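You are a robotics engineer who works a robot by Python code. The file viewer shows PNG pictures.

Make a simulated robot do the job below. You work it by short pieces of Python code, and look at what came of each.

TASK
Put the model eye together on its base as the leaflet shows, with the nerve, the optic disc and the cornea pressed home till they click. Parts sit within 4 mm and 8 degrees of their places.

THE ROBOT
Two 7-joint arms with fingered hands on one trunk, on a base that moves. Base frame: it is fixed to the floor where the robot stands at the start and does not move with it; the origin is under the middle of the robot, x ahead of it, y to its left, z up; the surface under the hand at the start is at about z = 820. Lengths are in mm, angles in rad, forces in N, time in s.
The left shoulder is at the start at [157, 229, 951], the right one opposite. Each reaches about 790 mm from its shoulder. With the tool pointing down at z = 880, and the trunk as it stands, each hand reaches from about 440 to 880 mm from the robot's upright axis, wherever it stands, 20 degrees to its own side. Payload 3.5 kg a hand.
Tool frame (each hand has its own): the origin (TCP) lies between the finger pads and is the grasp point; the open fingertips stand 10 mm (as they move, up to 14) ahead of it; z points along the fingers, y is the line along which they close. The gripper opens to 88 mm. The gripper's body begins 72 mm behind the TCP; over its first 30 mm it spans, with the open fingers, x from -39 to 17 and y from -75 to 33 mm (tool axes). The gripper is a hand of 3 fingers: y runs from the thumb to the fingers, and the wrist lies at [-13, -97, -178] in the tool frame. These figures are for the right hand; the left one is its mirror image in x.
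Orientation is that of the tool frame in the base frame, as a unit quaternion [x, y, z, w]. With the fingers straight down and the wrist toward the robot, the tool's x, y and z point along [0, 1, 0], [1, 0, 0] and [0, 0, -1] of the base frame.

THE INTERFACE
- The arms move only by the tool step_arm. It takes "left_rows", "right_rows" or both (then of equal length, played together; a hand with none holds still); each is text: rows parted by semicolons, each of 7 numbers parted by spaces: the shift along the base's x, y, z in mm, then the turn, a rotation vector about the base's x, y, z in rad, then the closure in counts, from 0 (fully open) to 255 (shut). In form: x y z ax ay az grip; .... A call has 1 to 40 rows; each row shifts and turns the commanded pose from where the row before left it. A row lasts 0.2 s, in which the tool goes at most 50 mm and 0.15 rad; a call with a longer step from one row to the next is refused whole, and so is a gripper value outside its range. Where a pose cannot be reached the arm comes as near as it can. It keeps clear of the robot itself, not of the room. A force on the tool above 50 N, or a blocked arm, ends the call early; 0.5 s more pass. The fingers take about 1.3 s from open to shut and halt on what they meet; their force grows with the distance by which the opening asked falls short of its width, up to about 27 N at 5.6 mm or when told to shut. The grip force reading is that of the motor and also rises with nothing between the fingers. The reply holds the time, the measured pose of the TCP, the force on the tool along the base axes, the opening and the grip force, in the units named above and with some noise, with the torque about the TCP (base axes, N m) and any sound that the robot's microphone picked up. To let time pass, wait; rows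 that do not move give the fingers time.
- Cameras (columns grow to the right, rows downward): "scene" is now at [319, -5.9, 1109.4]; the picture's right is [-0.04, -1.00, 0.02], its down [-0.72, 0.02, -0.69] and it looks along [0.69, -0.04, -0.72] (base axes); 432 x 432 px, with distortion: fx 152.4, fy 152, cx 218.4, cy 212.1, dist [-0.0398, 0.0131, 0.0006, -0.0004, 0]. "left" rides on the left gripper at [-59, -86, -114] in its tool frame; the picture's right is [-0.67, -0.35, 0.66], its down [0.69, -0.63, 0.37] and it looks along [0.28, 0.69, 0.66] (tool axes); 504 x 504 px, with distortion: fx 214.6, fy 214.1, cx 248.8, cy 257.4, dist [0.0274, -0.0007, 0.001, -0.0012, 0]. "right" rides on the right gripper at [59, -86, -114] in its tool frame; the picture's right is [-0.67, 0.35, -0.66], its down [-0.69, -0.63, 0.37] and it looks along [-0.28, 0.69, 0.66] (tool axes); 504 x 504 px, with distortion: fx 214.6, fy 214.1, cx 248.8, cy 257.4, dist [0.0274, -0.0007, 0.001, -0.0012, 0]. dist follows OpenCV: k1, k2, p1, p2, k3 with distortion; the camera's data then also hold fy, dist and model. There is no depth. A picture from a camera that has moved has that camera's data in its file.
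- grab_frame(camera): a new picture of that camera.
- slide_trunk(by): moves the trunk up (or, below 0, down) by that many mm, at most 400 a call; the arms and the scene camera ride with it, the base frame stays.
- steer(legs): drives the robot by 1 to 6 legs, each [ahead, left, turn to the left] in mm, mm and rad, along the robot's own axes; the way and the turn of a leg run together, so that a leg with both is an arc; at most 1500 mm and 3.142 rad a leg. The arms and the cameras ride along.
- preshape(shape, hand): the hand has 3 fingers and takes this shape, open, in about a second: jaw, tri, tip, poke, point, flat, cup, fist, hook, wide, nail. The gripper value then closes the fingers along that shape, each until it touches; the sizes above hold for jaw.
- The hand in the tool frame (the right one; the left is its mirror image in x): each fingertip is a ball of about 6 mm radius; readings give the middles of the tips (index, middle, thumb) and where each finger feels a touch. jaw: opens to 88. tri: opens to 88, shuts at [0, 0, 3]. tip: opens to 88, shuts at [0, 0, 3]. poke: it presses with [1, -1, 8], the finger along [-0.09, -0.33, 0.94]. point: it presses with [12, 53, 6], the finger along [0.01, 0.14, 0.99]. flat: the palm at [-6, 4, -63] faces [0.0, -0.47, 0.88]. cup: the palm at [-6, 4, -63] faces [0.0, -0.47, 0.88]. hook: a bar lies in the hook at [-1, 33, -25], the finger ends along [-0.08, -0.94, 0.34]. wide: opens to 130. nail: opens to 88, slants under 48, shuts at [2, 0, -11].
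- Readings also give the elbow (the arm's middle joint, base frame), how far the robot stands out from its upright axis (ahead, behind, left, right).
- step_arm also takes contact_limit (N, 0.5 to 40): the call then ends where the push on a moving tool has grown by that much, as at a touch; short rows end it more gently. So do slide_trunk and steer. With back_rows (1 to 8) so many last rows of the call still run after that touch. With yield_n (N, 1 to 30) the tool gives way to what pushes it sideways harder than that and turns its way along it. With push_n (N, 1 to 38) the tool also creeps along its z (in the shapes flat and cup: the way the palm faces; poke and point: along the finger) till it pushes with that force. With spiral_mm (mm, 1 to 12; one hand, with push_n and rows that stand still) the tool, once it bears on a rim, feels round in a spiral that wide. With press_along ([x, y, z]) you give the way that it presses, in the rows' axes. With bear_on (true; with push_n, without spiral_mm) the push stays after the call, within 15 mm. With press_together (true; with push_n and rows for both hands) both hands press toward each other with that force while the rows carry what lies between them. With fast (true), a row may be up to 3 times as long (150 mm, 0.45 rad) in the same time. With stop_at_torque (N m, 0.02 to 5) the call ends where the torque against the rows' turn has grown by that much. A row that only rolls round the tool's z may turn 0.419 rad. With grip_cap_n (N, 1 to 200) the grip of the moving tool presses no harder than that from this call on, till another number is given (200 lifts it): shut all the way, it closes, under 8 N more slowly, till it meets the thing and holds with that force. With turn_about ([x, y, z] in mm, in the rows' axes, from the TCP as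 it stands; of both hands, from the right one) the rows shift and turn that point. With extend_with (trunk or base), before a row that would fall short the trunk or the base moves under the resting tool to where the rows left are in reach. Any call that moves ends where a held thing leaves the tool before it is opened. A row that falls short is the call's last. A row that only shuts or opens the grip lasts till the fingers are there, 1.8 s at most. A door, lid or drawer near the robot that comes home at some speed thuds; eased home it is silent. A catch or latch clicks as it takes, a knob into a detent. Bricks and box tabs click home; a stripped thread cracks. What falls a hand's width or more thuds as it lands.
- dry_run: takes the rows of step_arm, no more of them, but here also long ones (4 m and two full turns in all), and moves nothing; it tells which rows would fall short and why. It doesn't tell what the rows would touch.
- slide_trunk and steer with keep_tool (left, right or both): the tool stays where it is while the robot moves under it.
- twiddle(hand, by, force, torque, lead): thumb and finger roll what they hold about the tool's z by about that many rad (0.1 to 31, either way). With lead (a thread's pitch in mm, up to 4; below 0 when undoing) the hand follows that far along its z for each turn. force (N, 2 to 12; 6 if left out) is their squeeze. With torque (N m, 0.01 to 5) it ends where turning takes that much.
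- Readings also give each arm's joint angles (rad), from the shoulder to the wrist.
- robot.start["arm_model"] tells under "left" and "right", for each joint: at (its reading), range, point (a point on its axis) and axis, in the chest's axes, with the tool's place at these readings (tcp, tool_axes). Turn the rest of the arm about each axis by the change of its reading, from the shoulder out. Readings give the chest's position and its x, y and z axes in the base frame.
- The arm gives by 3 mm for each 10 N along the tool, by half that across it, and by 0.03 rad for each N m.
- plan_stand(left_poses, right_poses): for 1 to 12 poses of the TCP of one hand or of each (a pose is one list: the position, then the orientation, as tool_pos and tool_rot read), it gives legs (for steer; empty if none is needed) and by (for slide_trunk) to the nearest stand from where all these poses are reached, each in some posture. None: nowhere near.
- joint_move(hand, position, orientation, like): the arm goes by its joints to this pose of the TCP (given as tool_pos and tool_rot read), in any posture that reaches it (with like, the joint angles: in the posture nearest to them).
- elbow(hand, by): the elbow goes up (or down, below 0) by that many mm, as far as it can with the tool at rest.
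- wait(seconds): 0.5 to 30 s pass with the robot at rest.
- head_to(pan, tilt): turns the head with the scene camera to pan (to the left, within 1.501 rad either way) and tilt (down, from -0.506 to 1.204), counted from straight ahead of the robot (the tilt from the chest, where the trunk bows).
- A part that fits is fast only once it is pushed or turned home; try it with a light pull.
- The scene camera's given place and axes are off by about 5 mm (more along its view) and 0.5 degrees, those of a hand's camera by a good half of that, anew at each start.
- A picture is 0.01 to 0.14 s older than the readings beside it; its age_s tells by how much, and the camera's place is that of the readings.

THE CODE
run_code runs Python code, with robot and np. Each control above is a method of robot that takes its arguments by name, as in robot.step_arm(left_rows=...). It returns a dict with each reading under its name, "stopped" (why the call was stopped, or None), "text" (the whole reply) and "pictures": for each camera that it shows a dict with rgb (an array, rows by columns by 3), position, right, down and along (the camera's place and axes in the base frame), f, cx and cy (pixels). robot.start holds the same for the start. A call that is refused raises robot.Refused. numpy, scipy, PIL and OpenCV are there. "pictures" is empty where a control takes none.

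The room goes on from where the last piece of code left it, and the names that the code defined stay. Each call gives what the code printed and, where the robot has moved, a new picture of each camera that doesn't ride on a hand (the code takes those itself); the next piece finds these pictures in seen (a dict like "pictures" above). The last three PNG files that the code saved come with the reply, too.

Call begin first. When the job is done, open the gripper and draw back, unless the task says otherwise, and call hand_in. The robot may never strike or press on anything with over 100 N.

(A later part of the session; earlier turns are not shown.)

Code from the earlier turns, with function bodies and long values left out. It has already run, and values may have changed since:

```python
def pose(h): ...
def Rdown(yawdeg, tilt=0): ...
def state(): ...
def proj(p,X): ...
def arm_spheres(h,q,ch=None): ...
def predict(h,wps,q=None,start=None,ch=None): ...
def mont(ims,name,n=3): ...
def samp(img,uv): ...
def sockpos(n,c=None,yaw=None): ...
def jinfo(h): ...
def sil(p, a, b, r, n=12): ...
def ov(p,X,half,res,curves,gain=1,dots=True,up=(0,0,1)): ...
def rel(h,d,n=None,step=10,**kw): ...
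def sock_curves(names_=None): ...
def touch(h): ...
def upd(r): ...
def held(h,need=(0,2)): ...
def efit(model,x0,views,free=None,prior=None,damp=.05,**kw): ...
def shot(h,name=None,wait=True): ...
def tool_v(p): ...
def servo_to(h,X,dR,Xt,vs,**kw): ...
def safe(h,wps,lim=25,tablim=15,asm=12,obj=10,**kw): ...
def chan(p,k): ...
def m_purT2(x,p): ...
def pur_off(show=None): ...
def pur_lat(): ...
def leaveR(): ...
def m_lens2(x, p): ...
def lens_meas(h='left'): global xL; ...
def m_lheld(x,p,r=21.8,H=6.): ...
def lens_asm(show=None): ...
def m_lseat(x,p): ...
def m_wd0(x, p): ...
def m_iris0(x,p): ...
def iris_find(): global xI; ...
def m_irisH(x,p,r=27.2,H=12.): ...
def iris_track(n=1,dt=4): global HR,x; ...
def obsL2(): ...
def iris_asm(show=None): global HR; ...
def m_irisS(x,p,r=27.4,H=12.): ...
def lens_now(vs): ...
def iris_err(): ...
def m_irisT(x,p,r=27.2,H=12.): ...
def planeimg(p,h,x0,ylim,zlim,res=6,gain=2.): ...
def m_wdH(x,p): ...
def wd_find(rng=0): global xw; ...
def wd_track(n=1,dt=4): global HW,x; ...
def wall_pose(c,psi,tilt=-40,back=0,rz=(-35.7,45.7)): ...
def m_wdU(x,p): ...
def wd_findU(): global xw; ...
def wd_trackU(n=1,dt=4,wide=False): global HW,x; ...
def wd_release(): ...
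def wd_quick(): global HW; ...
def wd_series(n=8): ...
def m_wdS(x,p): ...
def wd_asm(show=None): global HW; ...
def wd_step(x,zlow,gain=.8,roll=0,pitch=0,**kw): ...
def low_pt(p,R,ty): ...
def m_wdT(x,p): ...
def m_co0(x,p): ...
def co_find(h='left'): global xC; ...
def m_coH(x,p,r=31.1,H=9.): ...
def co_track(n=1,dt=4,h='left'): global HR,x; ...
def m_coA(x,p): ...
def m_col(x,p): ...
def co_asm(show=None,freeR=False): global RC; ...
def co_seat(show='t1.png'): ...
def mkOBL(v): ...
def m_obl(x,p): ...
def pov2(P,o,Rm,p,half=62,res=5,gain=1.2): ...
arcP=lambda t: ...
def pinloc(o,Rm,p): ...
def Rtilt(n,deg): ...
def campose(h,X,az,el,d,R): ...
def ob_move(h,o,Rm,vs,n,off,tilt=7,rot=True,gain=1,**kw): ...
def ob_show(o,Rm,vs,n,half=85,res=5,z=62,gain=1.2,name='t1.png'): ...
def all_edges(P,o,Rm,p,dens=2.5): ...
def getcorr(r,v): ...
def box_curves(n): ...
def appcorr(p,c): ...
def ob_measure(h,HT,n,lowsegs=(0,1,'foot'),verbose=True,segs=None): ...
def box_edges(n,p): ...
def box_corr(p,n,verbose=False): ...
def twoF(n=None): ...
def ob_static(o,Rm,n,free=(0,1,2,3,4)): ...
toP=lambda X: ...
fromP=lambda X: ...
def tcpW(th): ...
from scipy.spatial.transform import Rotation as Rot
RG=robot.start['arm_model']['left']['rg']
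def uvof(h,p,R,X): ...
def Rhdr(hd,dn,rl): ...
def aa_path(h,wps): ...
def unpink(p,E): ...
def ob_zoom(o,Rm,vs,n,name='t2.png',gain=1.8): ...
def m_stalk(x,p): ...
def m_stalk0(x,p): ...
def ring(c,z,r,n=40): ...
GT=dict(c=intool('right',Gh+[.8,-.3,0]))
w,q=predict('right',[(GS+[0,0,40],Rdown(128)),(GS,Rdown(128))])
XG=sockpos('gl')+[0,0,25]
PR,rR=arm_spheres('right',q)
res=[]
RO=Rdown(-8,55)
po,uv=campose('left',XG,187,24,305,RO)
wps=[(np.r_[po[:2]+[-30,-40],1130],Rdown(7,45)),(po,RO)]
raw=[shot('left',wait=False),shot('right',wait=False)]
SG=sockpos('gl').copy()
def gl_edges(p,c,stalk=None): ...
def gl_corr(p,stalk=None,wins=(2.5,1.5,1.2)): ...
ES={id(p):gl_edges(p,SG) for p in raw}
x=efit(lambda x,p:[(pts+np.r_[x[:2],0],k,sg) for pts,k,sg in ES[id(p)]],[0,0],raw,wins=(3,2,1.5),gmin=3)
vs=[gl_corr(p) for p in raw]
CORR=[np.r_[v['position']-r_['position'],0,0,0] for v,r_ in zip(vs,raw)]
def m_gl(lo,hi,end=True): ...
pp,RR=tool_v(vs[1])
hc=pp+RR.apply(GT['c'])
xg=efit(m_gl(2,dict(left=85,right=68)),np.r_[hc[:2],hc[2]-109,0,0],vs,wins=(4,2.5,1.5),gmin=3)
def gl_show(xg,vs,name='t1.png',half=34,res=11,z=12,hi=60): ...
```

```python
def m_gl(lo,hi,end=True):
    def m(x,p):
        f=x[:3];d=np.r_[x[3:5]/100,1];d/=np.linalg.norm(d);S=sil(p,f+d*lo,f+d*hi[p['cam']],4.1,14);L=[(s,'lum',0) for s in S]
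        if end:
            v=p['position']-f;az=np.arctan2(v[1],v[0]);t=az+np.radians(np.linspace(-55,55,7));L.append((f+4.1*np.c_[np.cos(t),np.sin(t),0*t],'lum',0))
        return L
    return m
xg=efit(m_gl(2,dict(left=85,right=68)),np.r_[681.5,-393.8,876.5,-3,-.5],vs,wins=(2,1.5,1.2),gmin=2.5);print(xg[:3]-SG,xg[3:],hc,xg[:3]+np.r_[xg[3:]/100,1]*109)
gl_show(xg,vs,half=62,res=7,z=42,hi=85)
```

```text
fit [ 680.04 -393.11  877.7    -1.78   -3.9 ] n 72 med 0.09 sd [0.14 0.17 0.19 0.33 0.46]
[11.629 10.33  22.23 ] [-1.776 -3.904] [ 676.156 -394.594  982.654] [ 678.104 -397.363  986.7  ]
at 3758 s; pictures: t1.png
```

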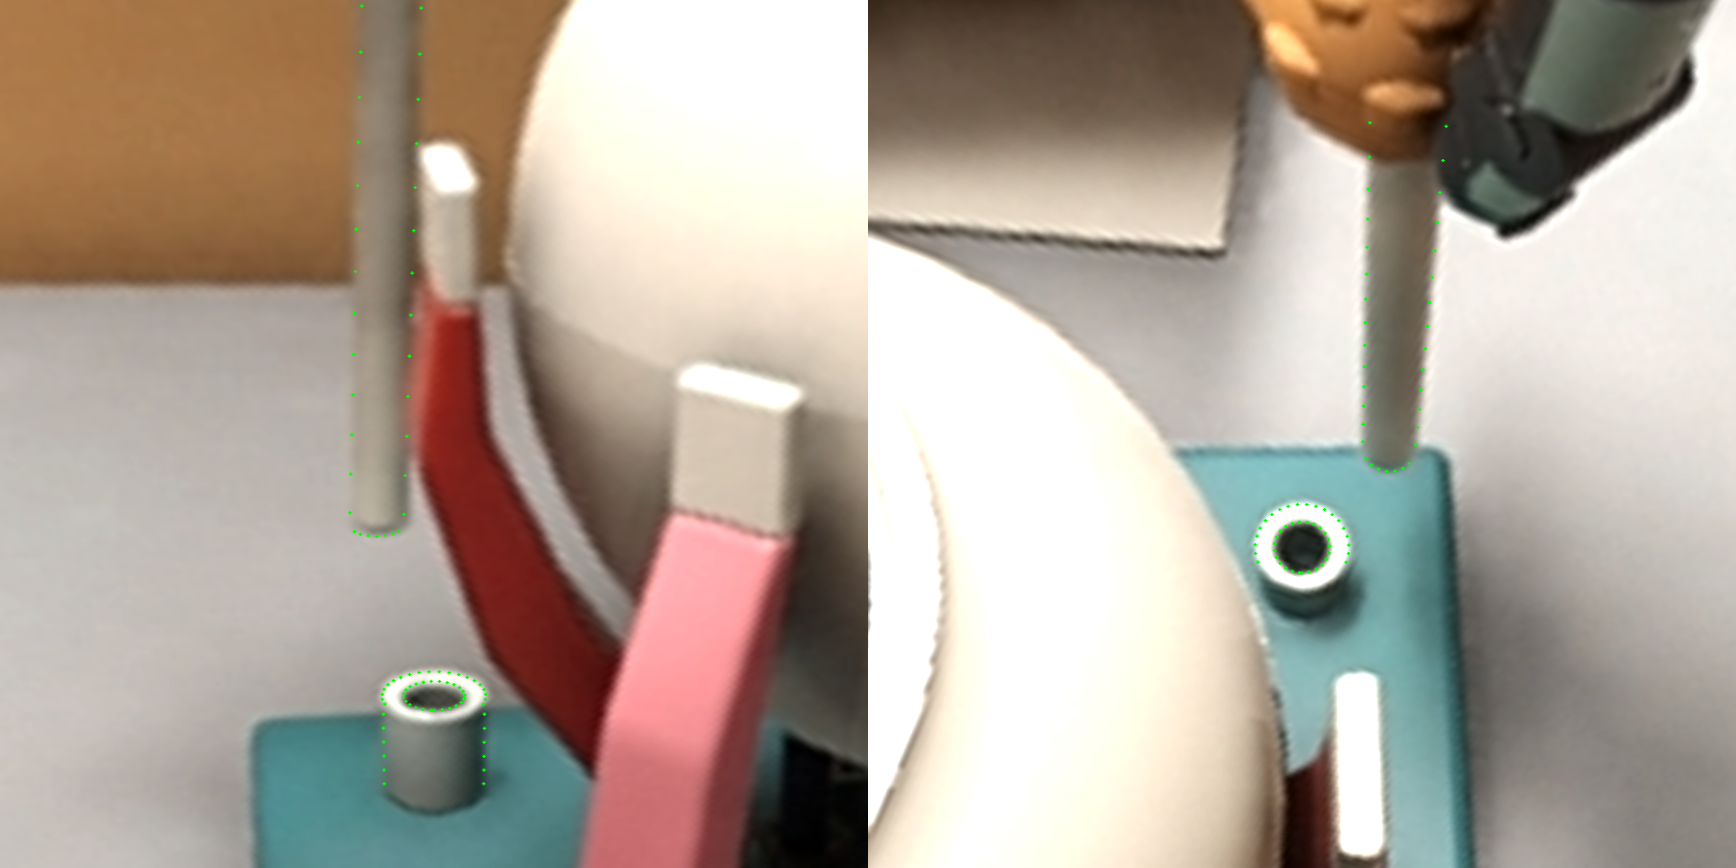

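```python
def gl_store(xg,vs):
    pp,RR=tool_v(vs[1]);d=np.r_[xg[3:5]/100,1];GT['f']=RR.inv().apply(xg[:3]-pp);GT['d']=RR.inv().apply(d/np.linalg.norm(d))
def gl_measure(hiL=22,lo=1.5,end=True):
    state();rw=[appcorr(shot(h,wait=False),c) for h,c in zip(('left','right'),CORR)]
    pp,RR=tool_v(rw[1]);f=pp+RR.apply(GT['f']);d=RR.apply(GT['d'])
    vs=[gl_corr(p,(f,f+d*60)) for p in rw];pp,RR=tool_v(vs[1]);f=pp+RR.apply(GT['f']);x0=np.r_[f,d[:2]/d[2]*100]
    x=efit(m_gl(lo,dict(left=hiL,right=68),end),x0,vs,wins=(2,1.5,1.2),gmin=2.5,verbose=False,prior=lambda x:np.r_[(x[3:5]-x0[3:5])*.5,(x[2]-x0[2])*.3])
    print('foot',(x[:3]-SG).round(2),'lean%',x[3:].round(1),'pred diff',(x[:3]-f).round(1),[p['_x'].round(1) for p in vs]);gl_store(x,vs);return x,vs
def gl_move(xg,vs,off,rot=False,gain=1,**kw):
    d=np.r_[xg[3:5]/100,1];d/=np.linalg.norm(d);dR=Rot.align_vectors([[0,0,1.]],[d])[0] if rot else Rot.identity()
    Xt=SG+off;Xt=np.r_[xg[:2]+gain*(Xt[:2]-xg[:2]),Xt[2]];return servo_to('right',xg[:3],dR,Xt,vs,astep=.03,check=False,**kw)
gl_store(xg,vs)
gl_move(xg,vs,np.array([3,3,9.]),rot=True,step=3,contact_limit=2);touch('right')
xg,vs=gl_measure(hiL=30);gl_show(xg,vs,hi=50)
```

```text
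open 21.1 gf 4.8 F [-0.5, -0.5, -0.5] tips [[5.0, 14.3, 3.6], [-9.6, 15.9, 3.2], [-0.5, -20.7, 2.6]] touch [[3.3, 12.5, 2.3], [-8.0, 12.3, 3.0], [-0.5, -16.7, 2.2]]
foot [ 0.35  1.93 10.99] lean% [1.7 3.8] pred diff [-2.  -3.1  1.3] [array([0.1, 0.1]), array([-0.4,  0.6])]
at 3760 s; pictures: scene, t1.png
```

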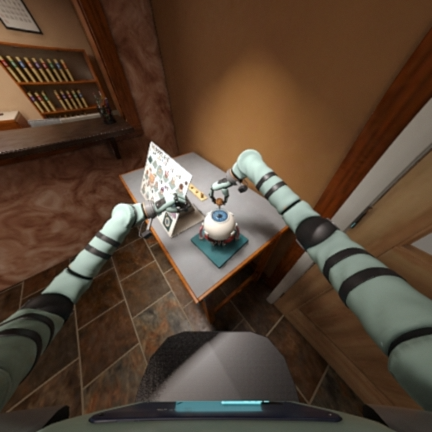

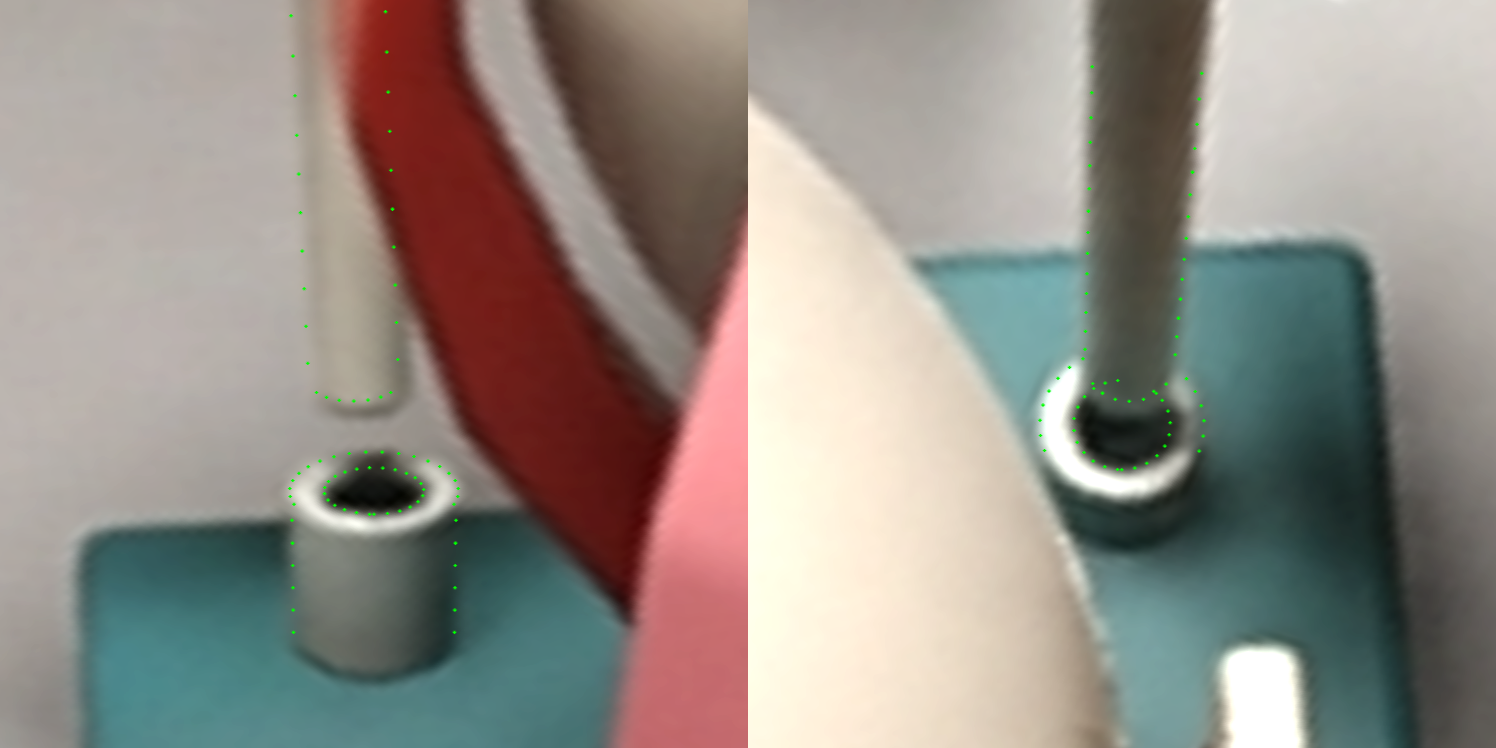

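```python
print(pose('right')[1].apply([0,0,-1])*100)
for i in range(3):
    upd(robot.wait(seconds=1));xg,vs=gl_measure(hiL=16);touch('right')
gl_show(xg,vs,hi=50)
mont([ov(p,SG+[0,0,65],80,5,m_gl(2,dict(left=90,right=70))(xg,p),gain=1.2) for p in vs],'t2.png',2)
```

```text
[ 2.172  3.833 99.903]
foot [ 0.3   1.76 10.88] lean% [1.7 4.2] pred diff [ 0.  -0.3 -0.2] [array([0.1, 0.1]), array([-0.4,  0.5])]
   open 20.3 gf 5.1 F [-0.4, -0.8, -0.6] tips [[5.0, 16.2, 2.6], [-8.9, 16.8, 4.7], [-0.5, -20.7, 2.6]] touch [[3.0, 12.3, 3.5], [-7.0, 13.2, 2.8], [-0.2, -16.1, 2.2]]
foot [ 0.34  1.67 10.81] lean% [1.7 4.2] pred diff [ 0.  -0.1 -0.1] [array([0.1, 0.1]), array([-0.3,  0.4])]
   open 20.1 gf 5.3 F [0.4, -0.2, 0.1] tips [[5.0, 16.2, 2.6], [-8.9, 16.8, 4.7], [-0.5, -20.7, 2.6]] touch [[3.7, 12.6, 2.7], [-6.7, 13.0, 3.4], [0.2, -15.8, 1.8]]
foot [ 0.32  1.68 10.83] lean% [1.7 4.2] pred diff [-0.  0.  0.] [array([0.1, 0.1]), array([-0.4,  0.5])]
   open 20.1 gf 5.1 F [-0.3, 0.3, 0.3] tips [[5.0, 16.2, 2.6], [-8.9, 16.8, 4.7], [-0.5, -20.7, 2.6]] touch [[3.1, 12.3, 2.7], [-6.0, 13.2, 2.3], [0.1, -16.7, 1.9]]
at 3764 s; pictures: scene, t1.png, t2.png
```

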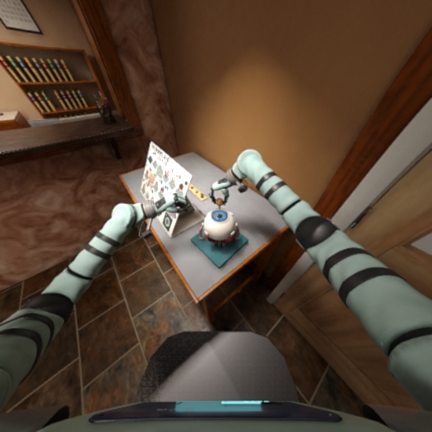

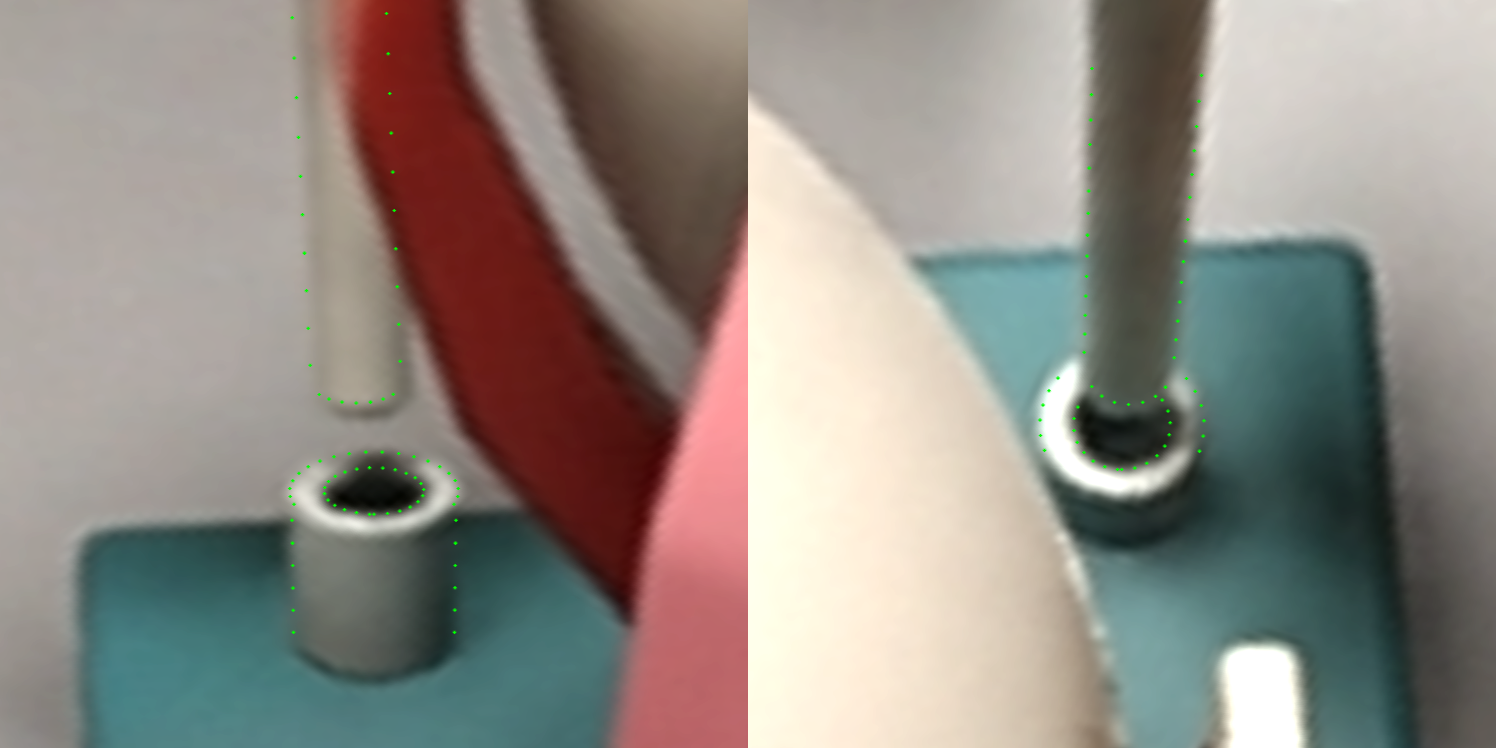

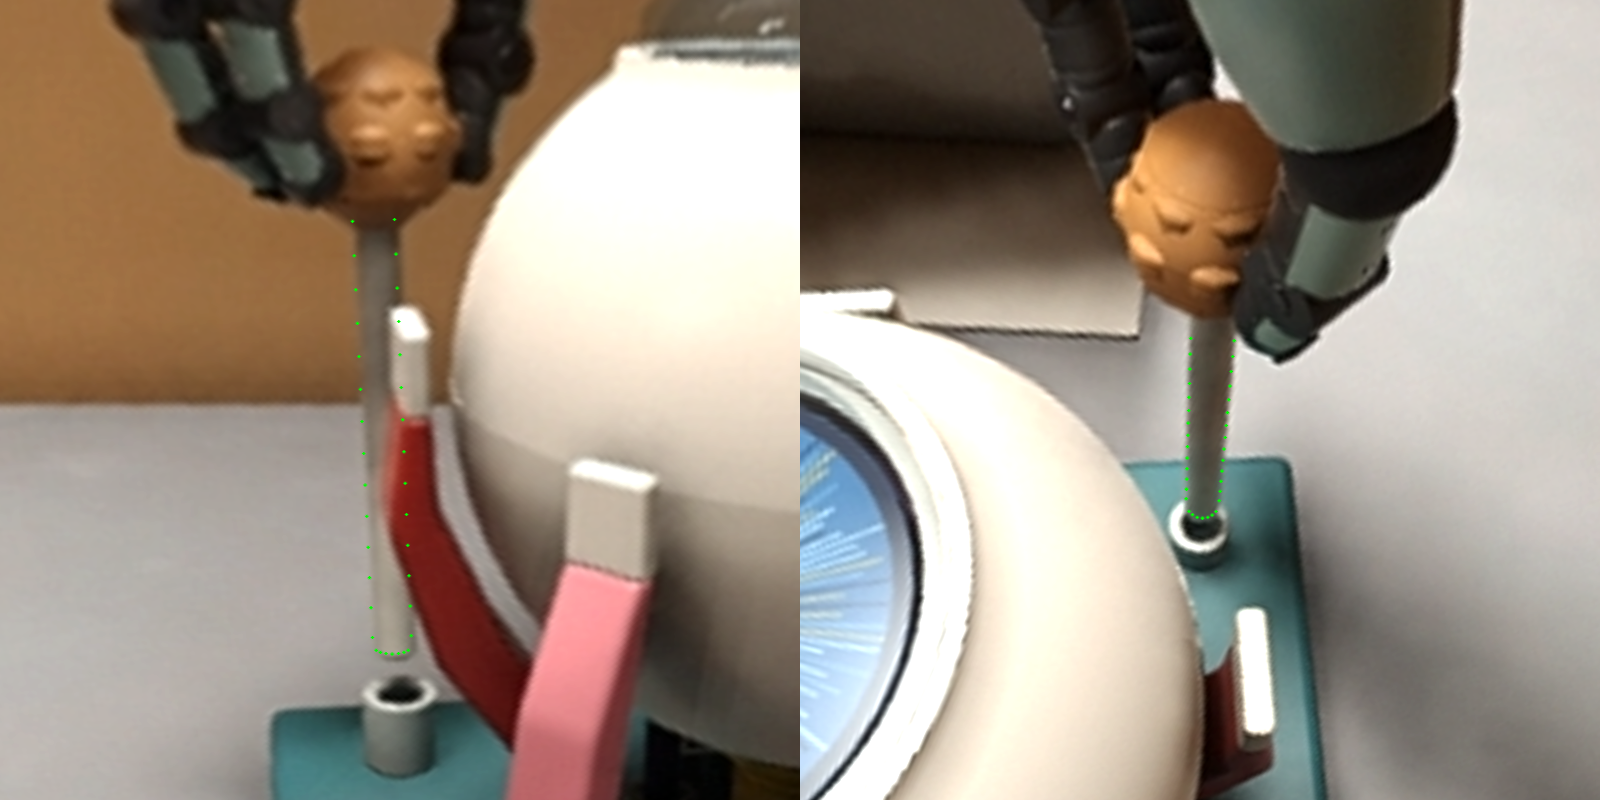

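```python
for i in range(4):
    e=xg[:3]-SG
    if abs(e[0])<.4 and abs(e[1]-.2)<.4 and e[2]<5: break
    gl_move(xg,vs,np.array([0,.2,3.8]),gain=.85,step=1.5,contact_limit=2);xg,vs=gl_measure(hiL=16)
touch('right');gl_show(xg,vs,hi=40,half=24,res=15,z=5)
```

```text
foot [ 1.3  -1.49  3.22] lean% [1.6 4.5] pred diff [0.6 0.1 0.4] [array([ 0.1, -0.1]), array([-0.4,  1.7])]
foot [0.3  0.04 3.09] lean% [2.1 4.4] pred diff [-2.2  0.2  0.6] [array([0.1, 0.1]), array([-1. ,  1.1])]
   open 20.4 gf 5.2 F [-0.2, -0.1, -0.3] tips [[5.7, 15.9, 2.9], [-8.9, 16.8, 4.7], [-0.4, -21.3, 3.1]] touch [[2.7, 12.7, 2.7], [-7.3, 12.3, 3.4], [-1.3, -16.6, 1.9]]
at 3767 s; pictures: scene, t1.png
```

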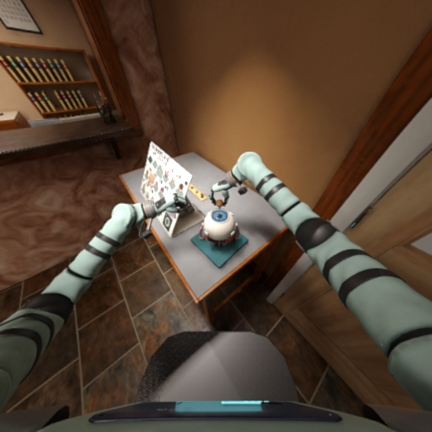

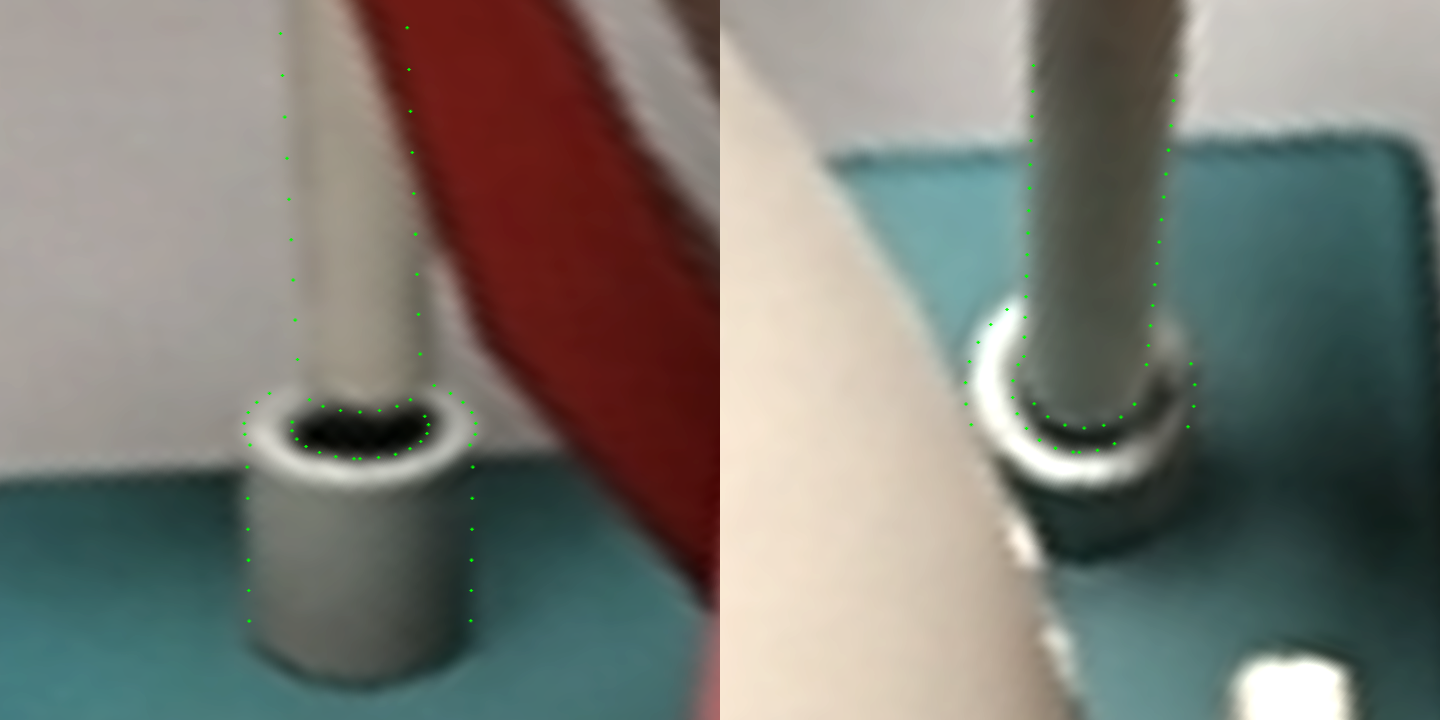

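```python
z0=pose('right')[0][2]
r=rel('right',[-.2,.15,-7.5],step=1,contact_limit=2);state();touch('right');print(pose('right')[0][2]-z0)
vs=[appcorr(shot(h,wait=False),c) for h,c in zip(('left','right'),CORR)]
mont([ov(p,SG+[0,0,5],24,15,[],gain=1.2) for p in vs],'t1.png',2)
```

```text
STOPPED: stopped in row 6 (right hand): the force on the tool changed by as much as was asked; the commanded pose now lies on the row's line, as far along as the tool got
   open 21.6 gf 5.3 F [0.8, -0.4, 1.3] tips [[5.7, 15.9, 2.9], [-8.0, 15.1, 2.2], [0.3, -20.9, 2.7]] touch [[3.5, 12.3, 2.8], [-7.1, 11.8, 3.0], [-1.3, -16.8, 2.0]]
-2.1000000000000227
at 3769 s; pictures: scene, t1.png
```

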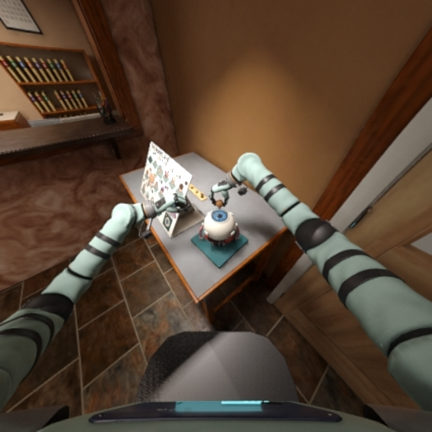

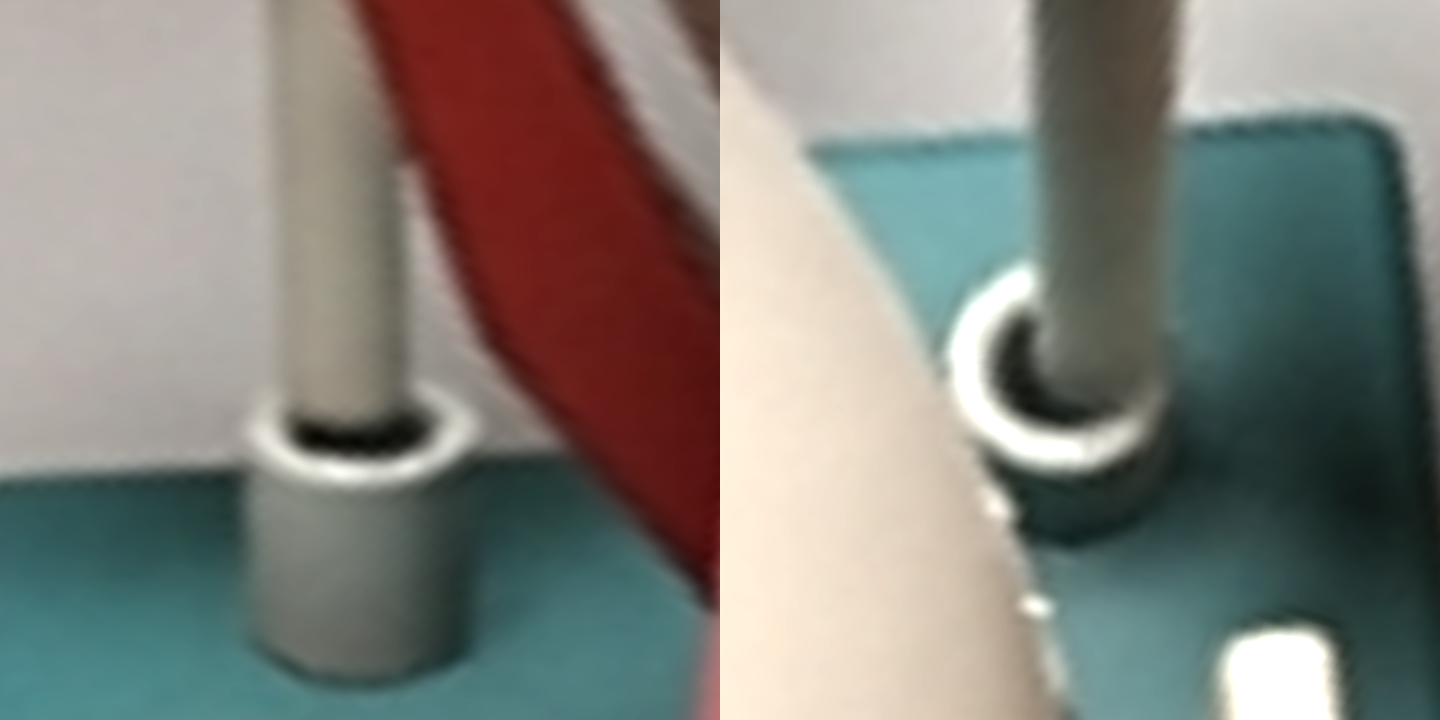

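```python
def gl_measure(hiL=16,lo=1.5,end=True):
    state();rw=[appcorr(shot(h,wait=False),c) for h,c in zip(('left','right'),CORR)]
    pp,RR=tool_v(rw[1]);f=pp+RR.apply(GT['f']);d=RR.apply(GT['d']);best=None
    vs=[gl_corr(p,(f,f+d*60)) for p in rw]
    for k in range(2):
        pp,RR=tool_v(vs[1]);f=pp+RR.apply(GT['f']);x0=np.r_[f,d[:2]/d[2]*100];best=None
        for dx,dy in ((0,0),(2.5,0),(-2.5,0),(0,2),(0,-2)) if k==0 else ((x[0]-f[0],x[1]-f[1]),):
            xi=x0+[dx,dy,0,-dx,-dy];m=m_gl(lo,dict(left=hiL,right=68),end)
            x_=efit(m,xi,vs,wins=(2,1.5,1.2),gmin=2.5,verbose=False,prior=lambda x:np.r_[(x[:2]+x[3:5]-x0[:2]-x0[3:5])*.5,(x[2]-x0[2])*.5])
            sc=0
            for p in vs:
                for pts,_,_ in m(x_,p):
                    uv=proj(p,pts);t=np.gradient(uv,axis=0);t/=np.linalg.norm(t,axis=1)[:,None]+1e-9;n=np.c_[t[:,1],-t[:,0]];im=chan(p,'lum');sc+=np.sqrt(np.abs(samp(im,uv+n)-samp(im,uv-n))).mean()
            if best is None or sc>best[0]: best=(sc,x_)
        x=best[1]
        if k==0: vs=[gl_corr(p,(x[:3],x[:3]+np.r_[x[3:]/100,1]*60)) for p in rw]
    print('foot',(x[:3]-SG).round(2),'lean%',x[3:].round(1),'pred diff',(x[:3]-f).round(1),[p['_x'].round(1) for p in vs]);gl_store(x,vs);return x,vs
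rel('right',[0,0,2.5],step=1);upd(robot.wait(seconds=.5));xg,vs=gl_measure();touch('right')
for i in range(4):
    e=xg[:3]-SG
    if abs(e[0])<.45 and abs(e[1]-.15)<.45 and e[2]<3: break
    gl_move(xg,vs,np.array([0,.15,1.8]),gain=.8,step=1,contact_limit=2);xg,vs=gl_measure()
touch('right');gl_show(xg,vs,hi=40,half=24,res=15,z=5)
```

```text
foot [-8.32  0.37  4.33] lean% [6.9 4.4] pred diff [-5.8  0.3 -0. ] [array([0. , 0.1]), array([-0.6,  0.7])]
   open 21.8 gf 5.1 F [-0.8, 0.3, -0.3] tips [[5.7, 15.9, 2.9], [-8.0, 15.1, 2.2], [0.3, -20.9, 2.7]] touch [[2.4, 12.2, 3.4], [-6.6, 11.9, 2.5], [-0.9, -16.8, 2.2]]
foot [-0.99  0.83  0.23] lean% [3.  5.5] pred diff [ 0.2 -0.8 -2.6] [array([0.1, 0. ]), array([-0.7,  0.5])]
foot [ 0.15 -0.12 -0.55] lean% [0.2 4.1] pred diff [-0.9  0.8  0.2] [array([0.1, 0.1]), array([-1.4,  1.8])]
   open 20.1 gf 5.0 F [1.2, 0.2, -0.1] tips [[5.7, 15.9, 2.9], [-8.7, 15.4, 4.5], [1.1, -21.0, 2.9]] touch [[3.0, 12.3, 2.8], [-7.0, 12.1, 3.3], [0.3, -16.4, 2.7]]
at 3775 s; pictures: scene, t1.png
```

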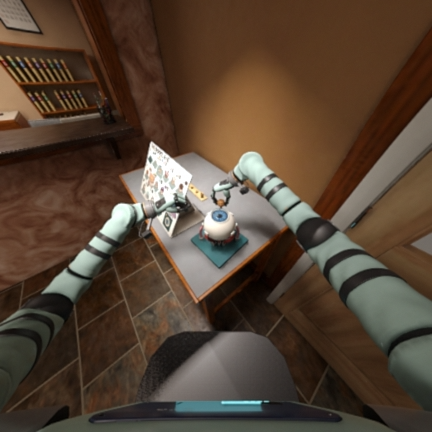

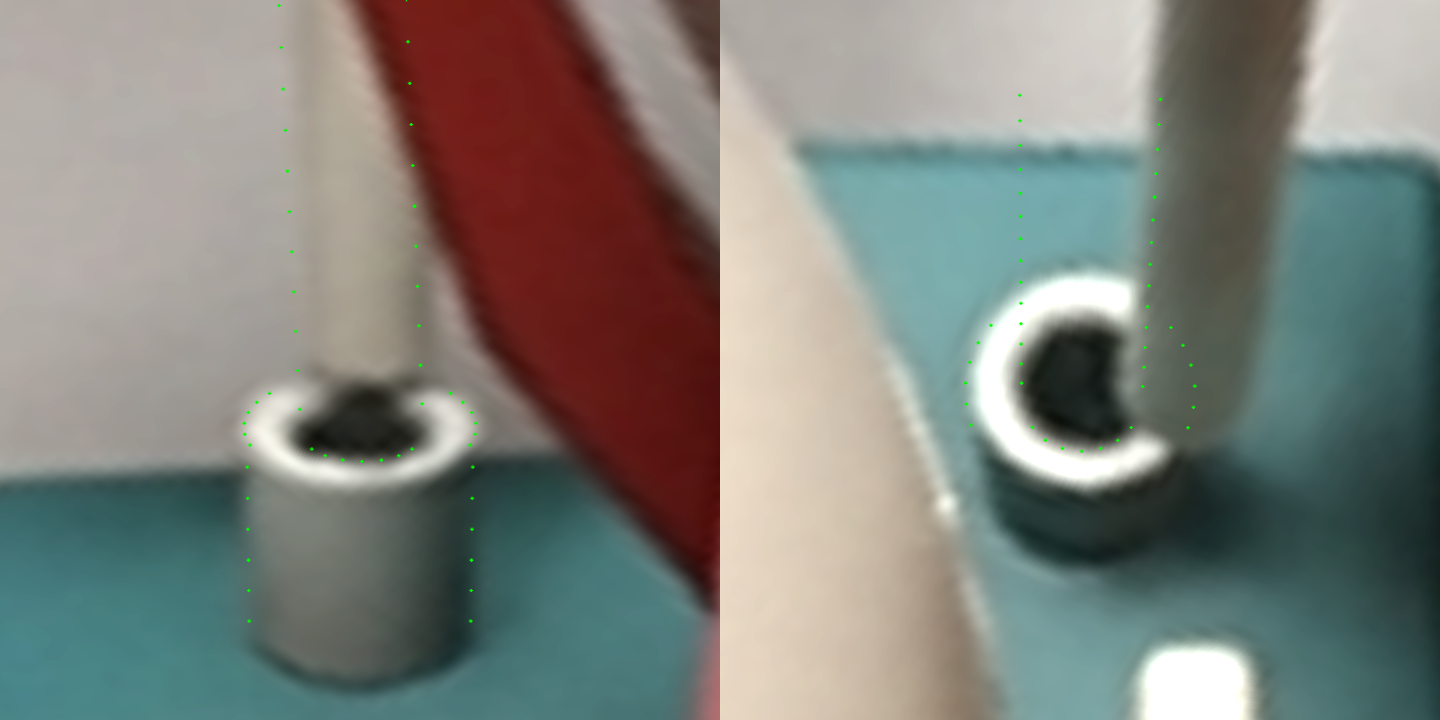

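```python
def m_gl(lo,hi,end=True):
    def m(x,p):
        f=x[:3];d=np.r_[x[3:5]/100,1];d/=np.linalg.norm(d);v=p['position']-f;az=np.arctan2(v[1],v[0]);t=az+np.radians(np.linspace(-55,55,7));E=f+4.1*np.c_[np.cos(t),np.sin(t),0*t]
        if p['cam']=='right': L=[(s,'lum',-1) for s in sil(p,f+d*10,f+d*68,4.1,20)]
        else: L=[(sil(p,f+d*lo,f+d*hi['left'],4.1,10)[k],'lum',-1) for k in (0,1)]+[(s,'red',-1) for s in sil(p,f+d*80,f+d*87,4.1,4)][:0]
        return L+([(E,'lum',0)] if end else [])
    return m
def gl_measure(hiL=14,lo=2,end=True,shift=(0,0,0)):
    state();rw=[appcorr(shot(h,wait=False),c) for h,c in zip(('left','right'),CORR)]
    pp,RR=tool_v(rw[1]);f=pp+RR.apply(GT['f'])+shift;d=RR.apply(GT['d']);x=np.r_[f,d[:2]/d[2]*100]
    for k in range(2):
        vs=[gl_corr(p,(x[:3],x[:3]+np.r_[x[3:]/100,1]*60)) for p in rw]
        pp,RR=tool_v(vs[1]);f=pp+RR.apply(GT['f'])+shift;x0=np.r_[f,d[:2]/d[2]*100]
        x=efit(m_gl(lo,dict(left=hiL),end),x0 if k==0 else x,vs,wins=(3,2,1.2) if k==0 else (1.5,1.2),gmin=2,verbose=False,prior=lambda x:np.r_[(x[1]+x[4]-x0[1]-x0[4])*.5,(x[2]-x0[2])*.3])
    print('foot',(x[:3]-SG).round(2),'lean%',x[3:].round(1),'pred diff',(x[:3]-f).round(1),[p['_x'].round(1) for p in vs]);gl_store(x,vs);return x,vs
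xg,vs=gl_measure(shift=(7.7,0,2));gl_show(xg,vs,hi=40,half=24,res=15,z=5)
mont([ov(p,SG+[0,0,65],80,5,m_gl(2,dict(left=90,right=70))(xg,p),gain=1.2) for p in vs],'t2.png',2)
```

```text
foot [7.2 0.9 1.8] lean% [2.  2.7] pred diff [-0.5  1.5  0.6] [array([ 0. , -0.1]), array([-1.1,  2.4])]
at 3776 s; pictures: scene, t1.png, t2.png
```

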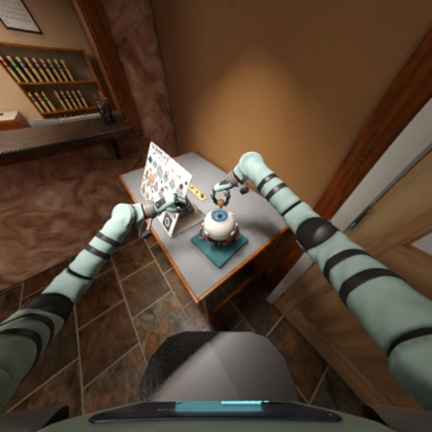

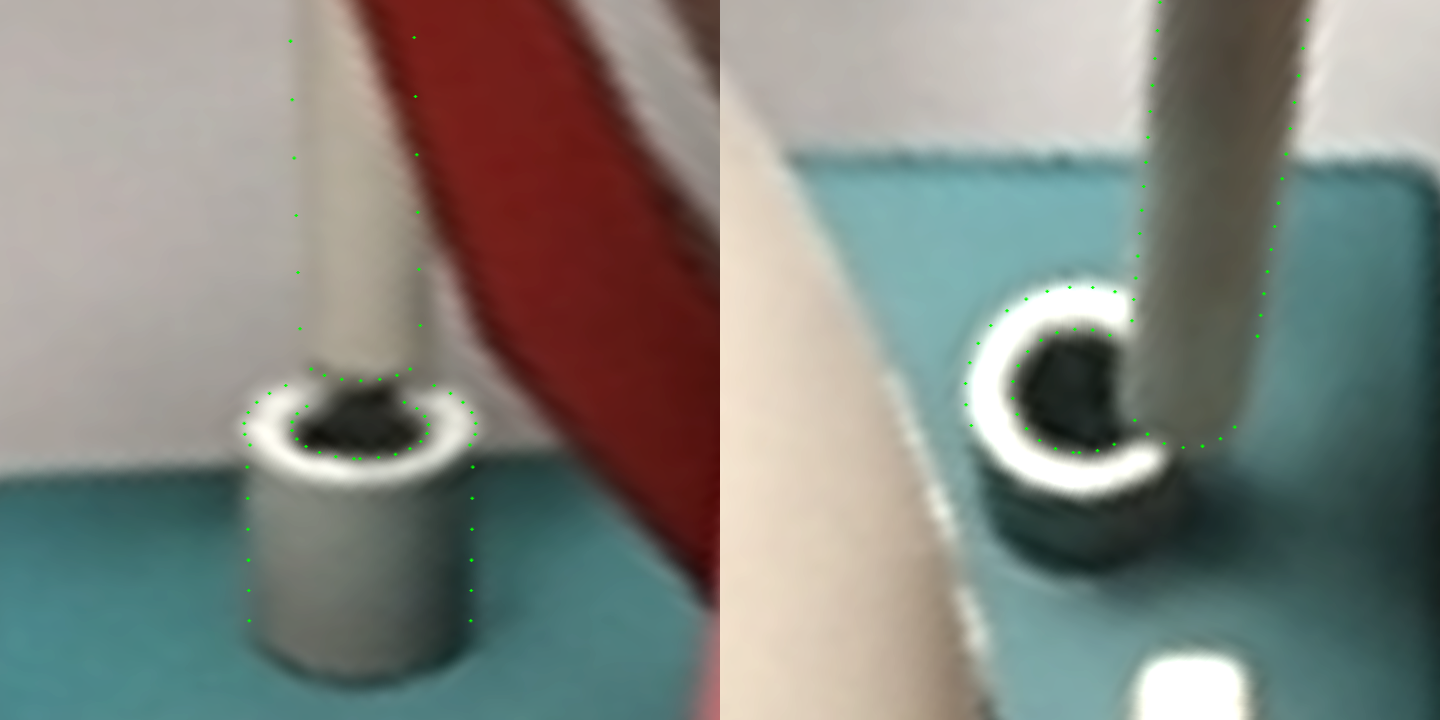

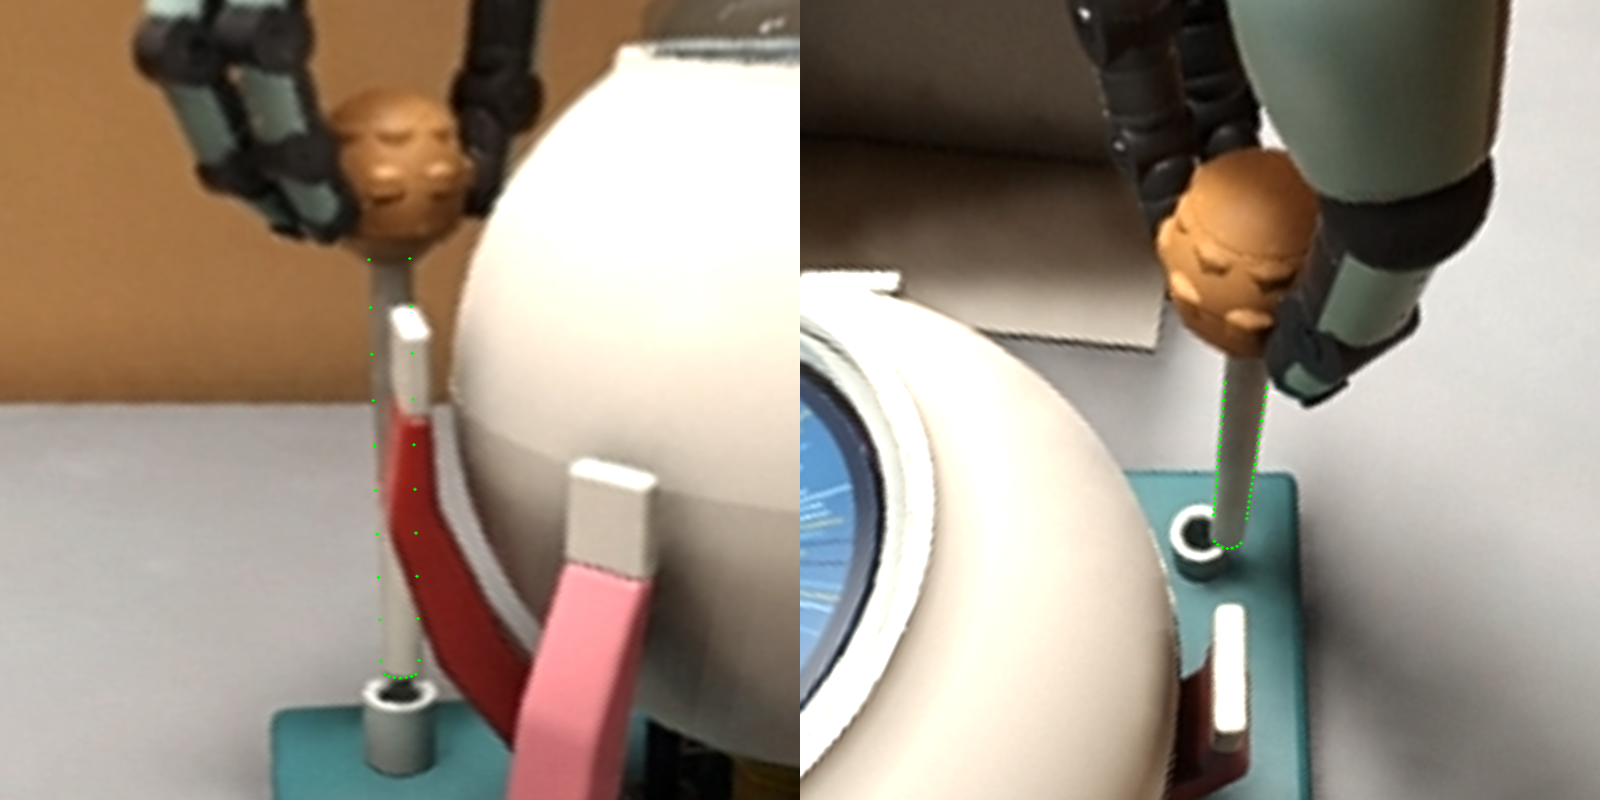

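```python
CORR[1]=CORR[1]+np.r_[vs[1]['position']-appcorr(shot('right'),CORR[1])['position'],0,0,0]*.6
for i in range(4):
    e=xg[:3]-SG
    if abs(e[0])<.45 and abs(e[1]-.25)<.45 and e[2]<3.2: break
    gl_move(xg,vs,np.array([0,.25,2.5]),gain=.85,step=1.2,contact_limit=2);xg,vs=gl_measure()
touch('right');gl_show(xg,vs,hi=40,half=24,res=15,z=5)
```

```text
foot [4.35 3.14 2.21] lean% [-1.3  0.6] pred diff [ 3.4  2.  -1.3] [array([-0.,  0.]), array([-0.5,  0.1])]
foot [0.23 1.61 2.92] lean% [-0.9  1. ] pred diff [-0.7 -0.3 -0.7] [array([0.1, 0. ]), array([-0.1, -0.6])]
foot [-0.38  0.17 -0.07] lean% [-1.2  1.8] pred diff [ 0.4 -0.5 -2.7] [array([-0. , -0.1]), array([ 0.3, -0.1])]
   open 21.1 gf 4.6 F [0.1, -0.3, 0.0] tips [[5.7, 15.9, 2.9], [-9.2, 16.3, 3.6], [-0.3, -20.3, 2.9]] touch [[3.2, 11.2, 3.4], [-6.7, 11.8, 2.7], [-0.4, -16.5, 2.8]]
at 3781 s; pictures: scene, t1.png
```

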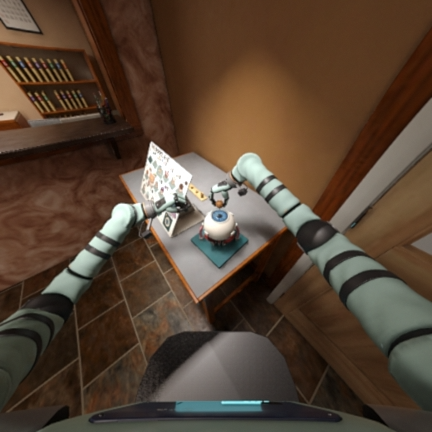

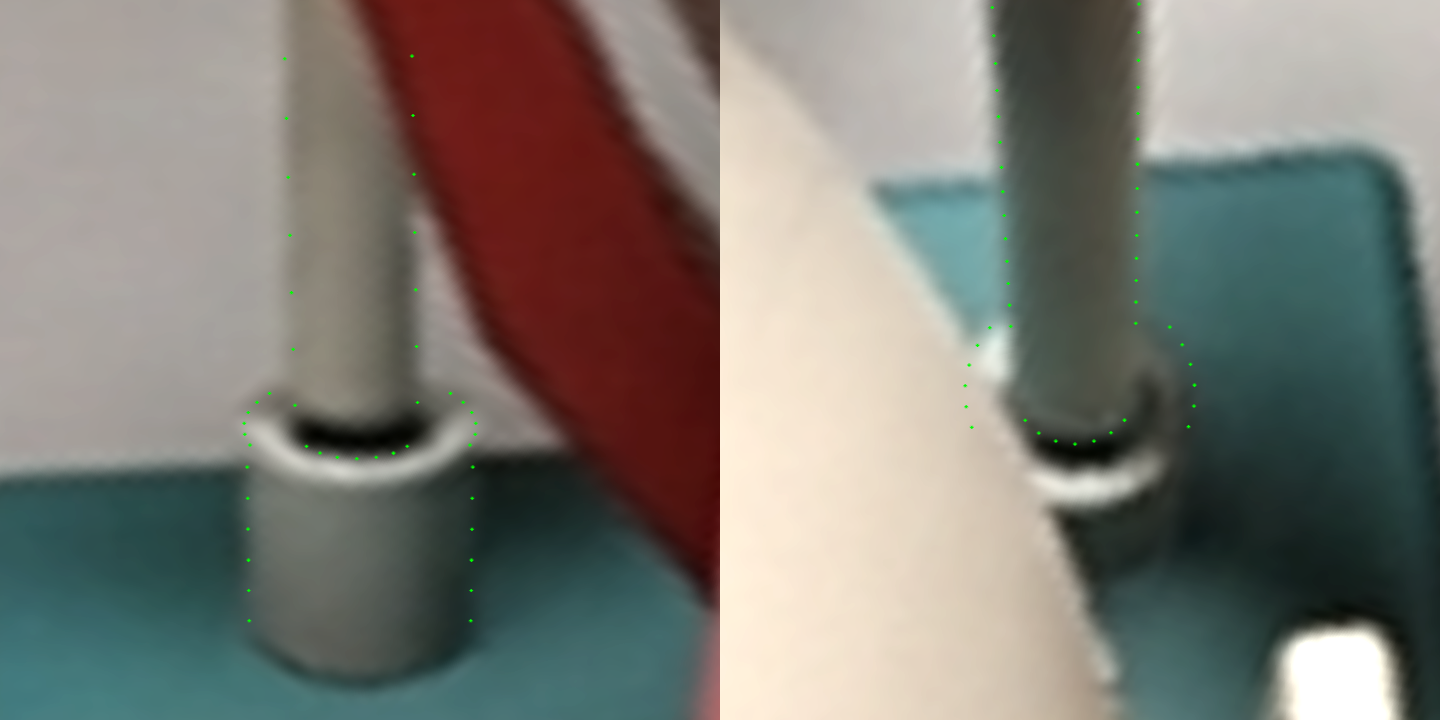

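```python
z0=pose('right')[0][2]
r=rel('right',[.3,-.2,-7],step=1,contact_limit=2);state();touch('right');print(pose('right')[0][2]-z0)
vs=[appcorr(shot(h,wait=False),c) for h,c in zip(('left','right'),CORR)]
mont([ov(p,SG+[0,0,5],24,15,[],gain=1.4) for p in vs],'t1.png',2)
```

```text
open 20.3 gf 2.6 F [0.5, 0.0, -0.5] tips [[5.7, 15.9, 2.9], [-9.8, 16.0, 4.6], [-0.3, -20.3, 2.9]] touch [[3.1, 11.6, 3.2], [-7.1, 12.4, 3.0], [-0.3, -16.4, 1.7]]
-8.0
at 3783 s; pictures: scene, t1.png
```

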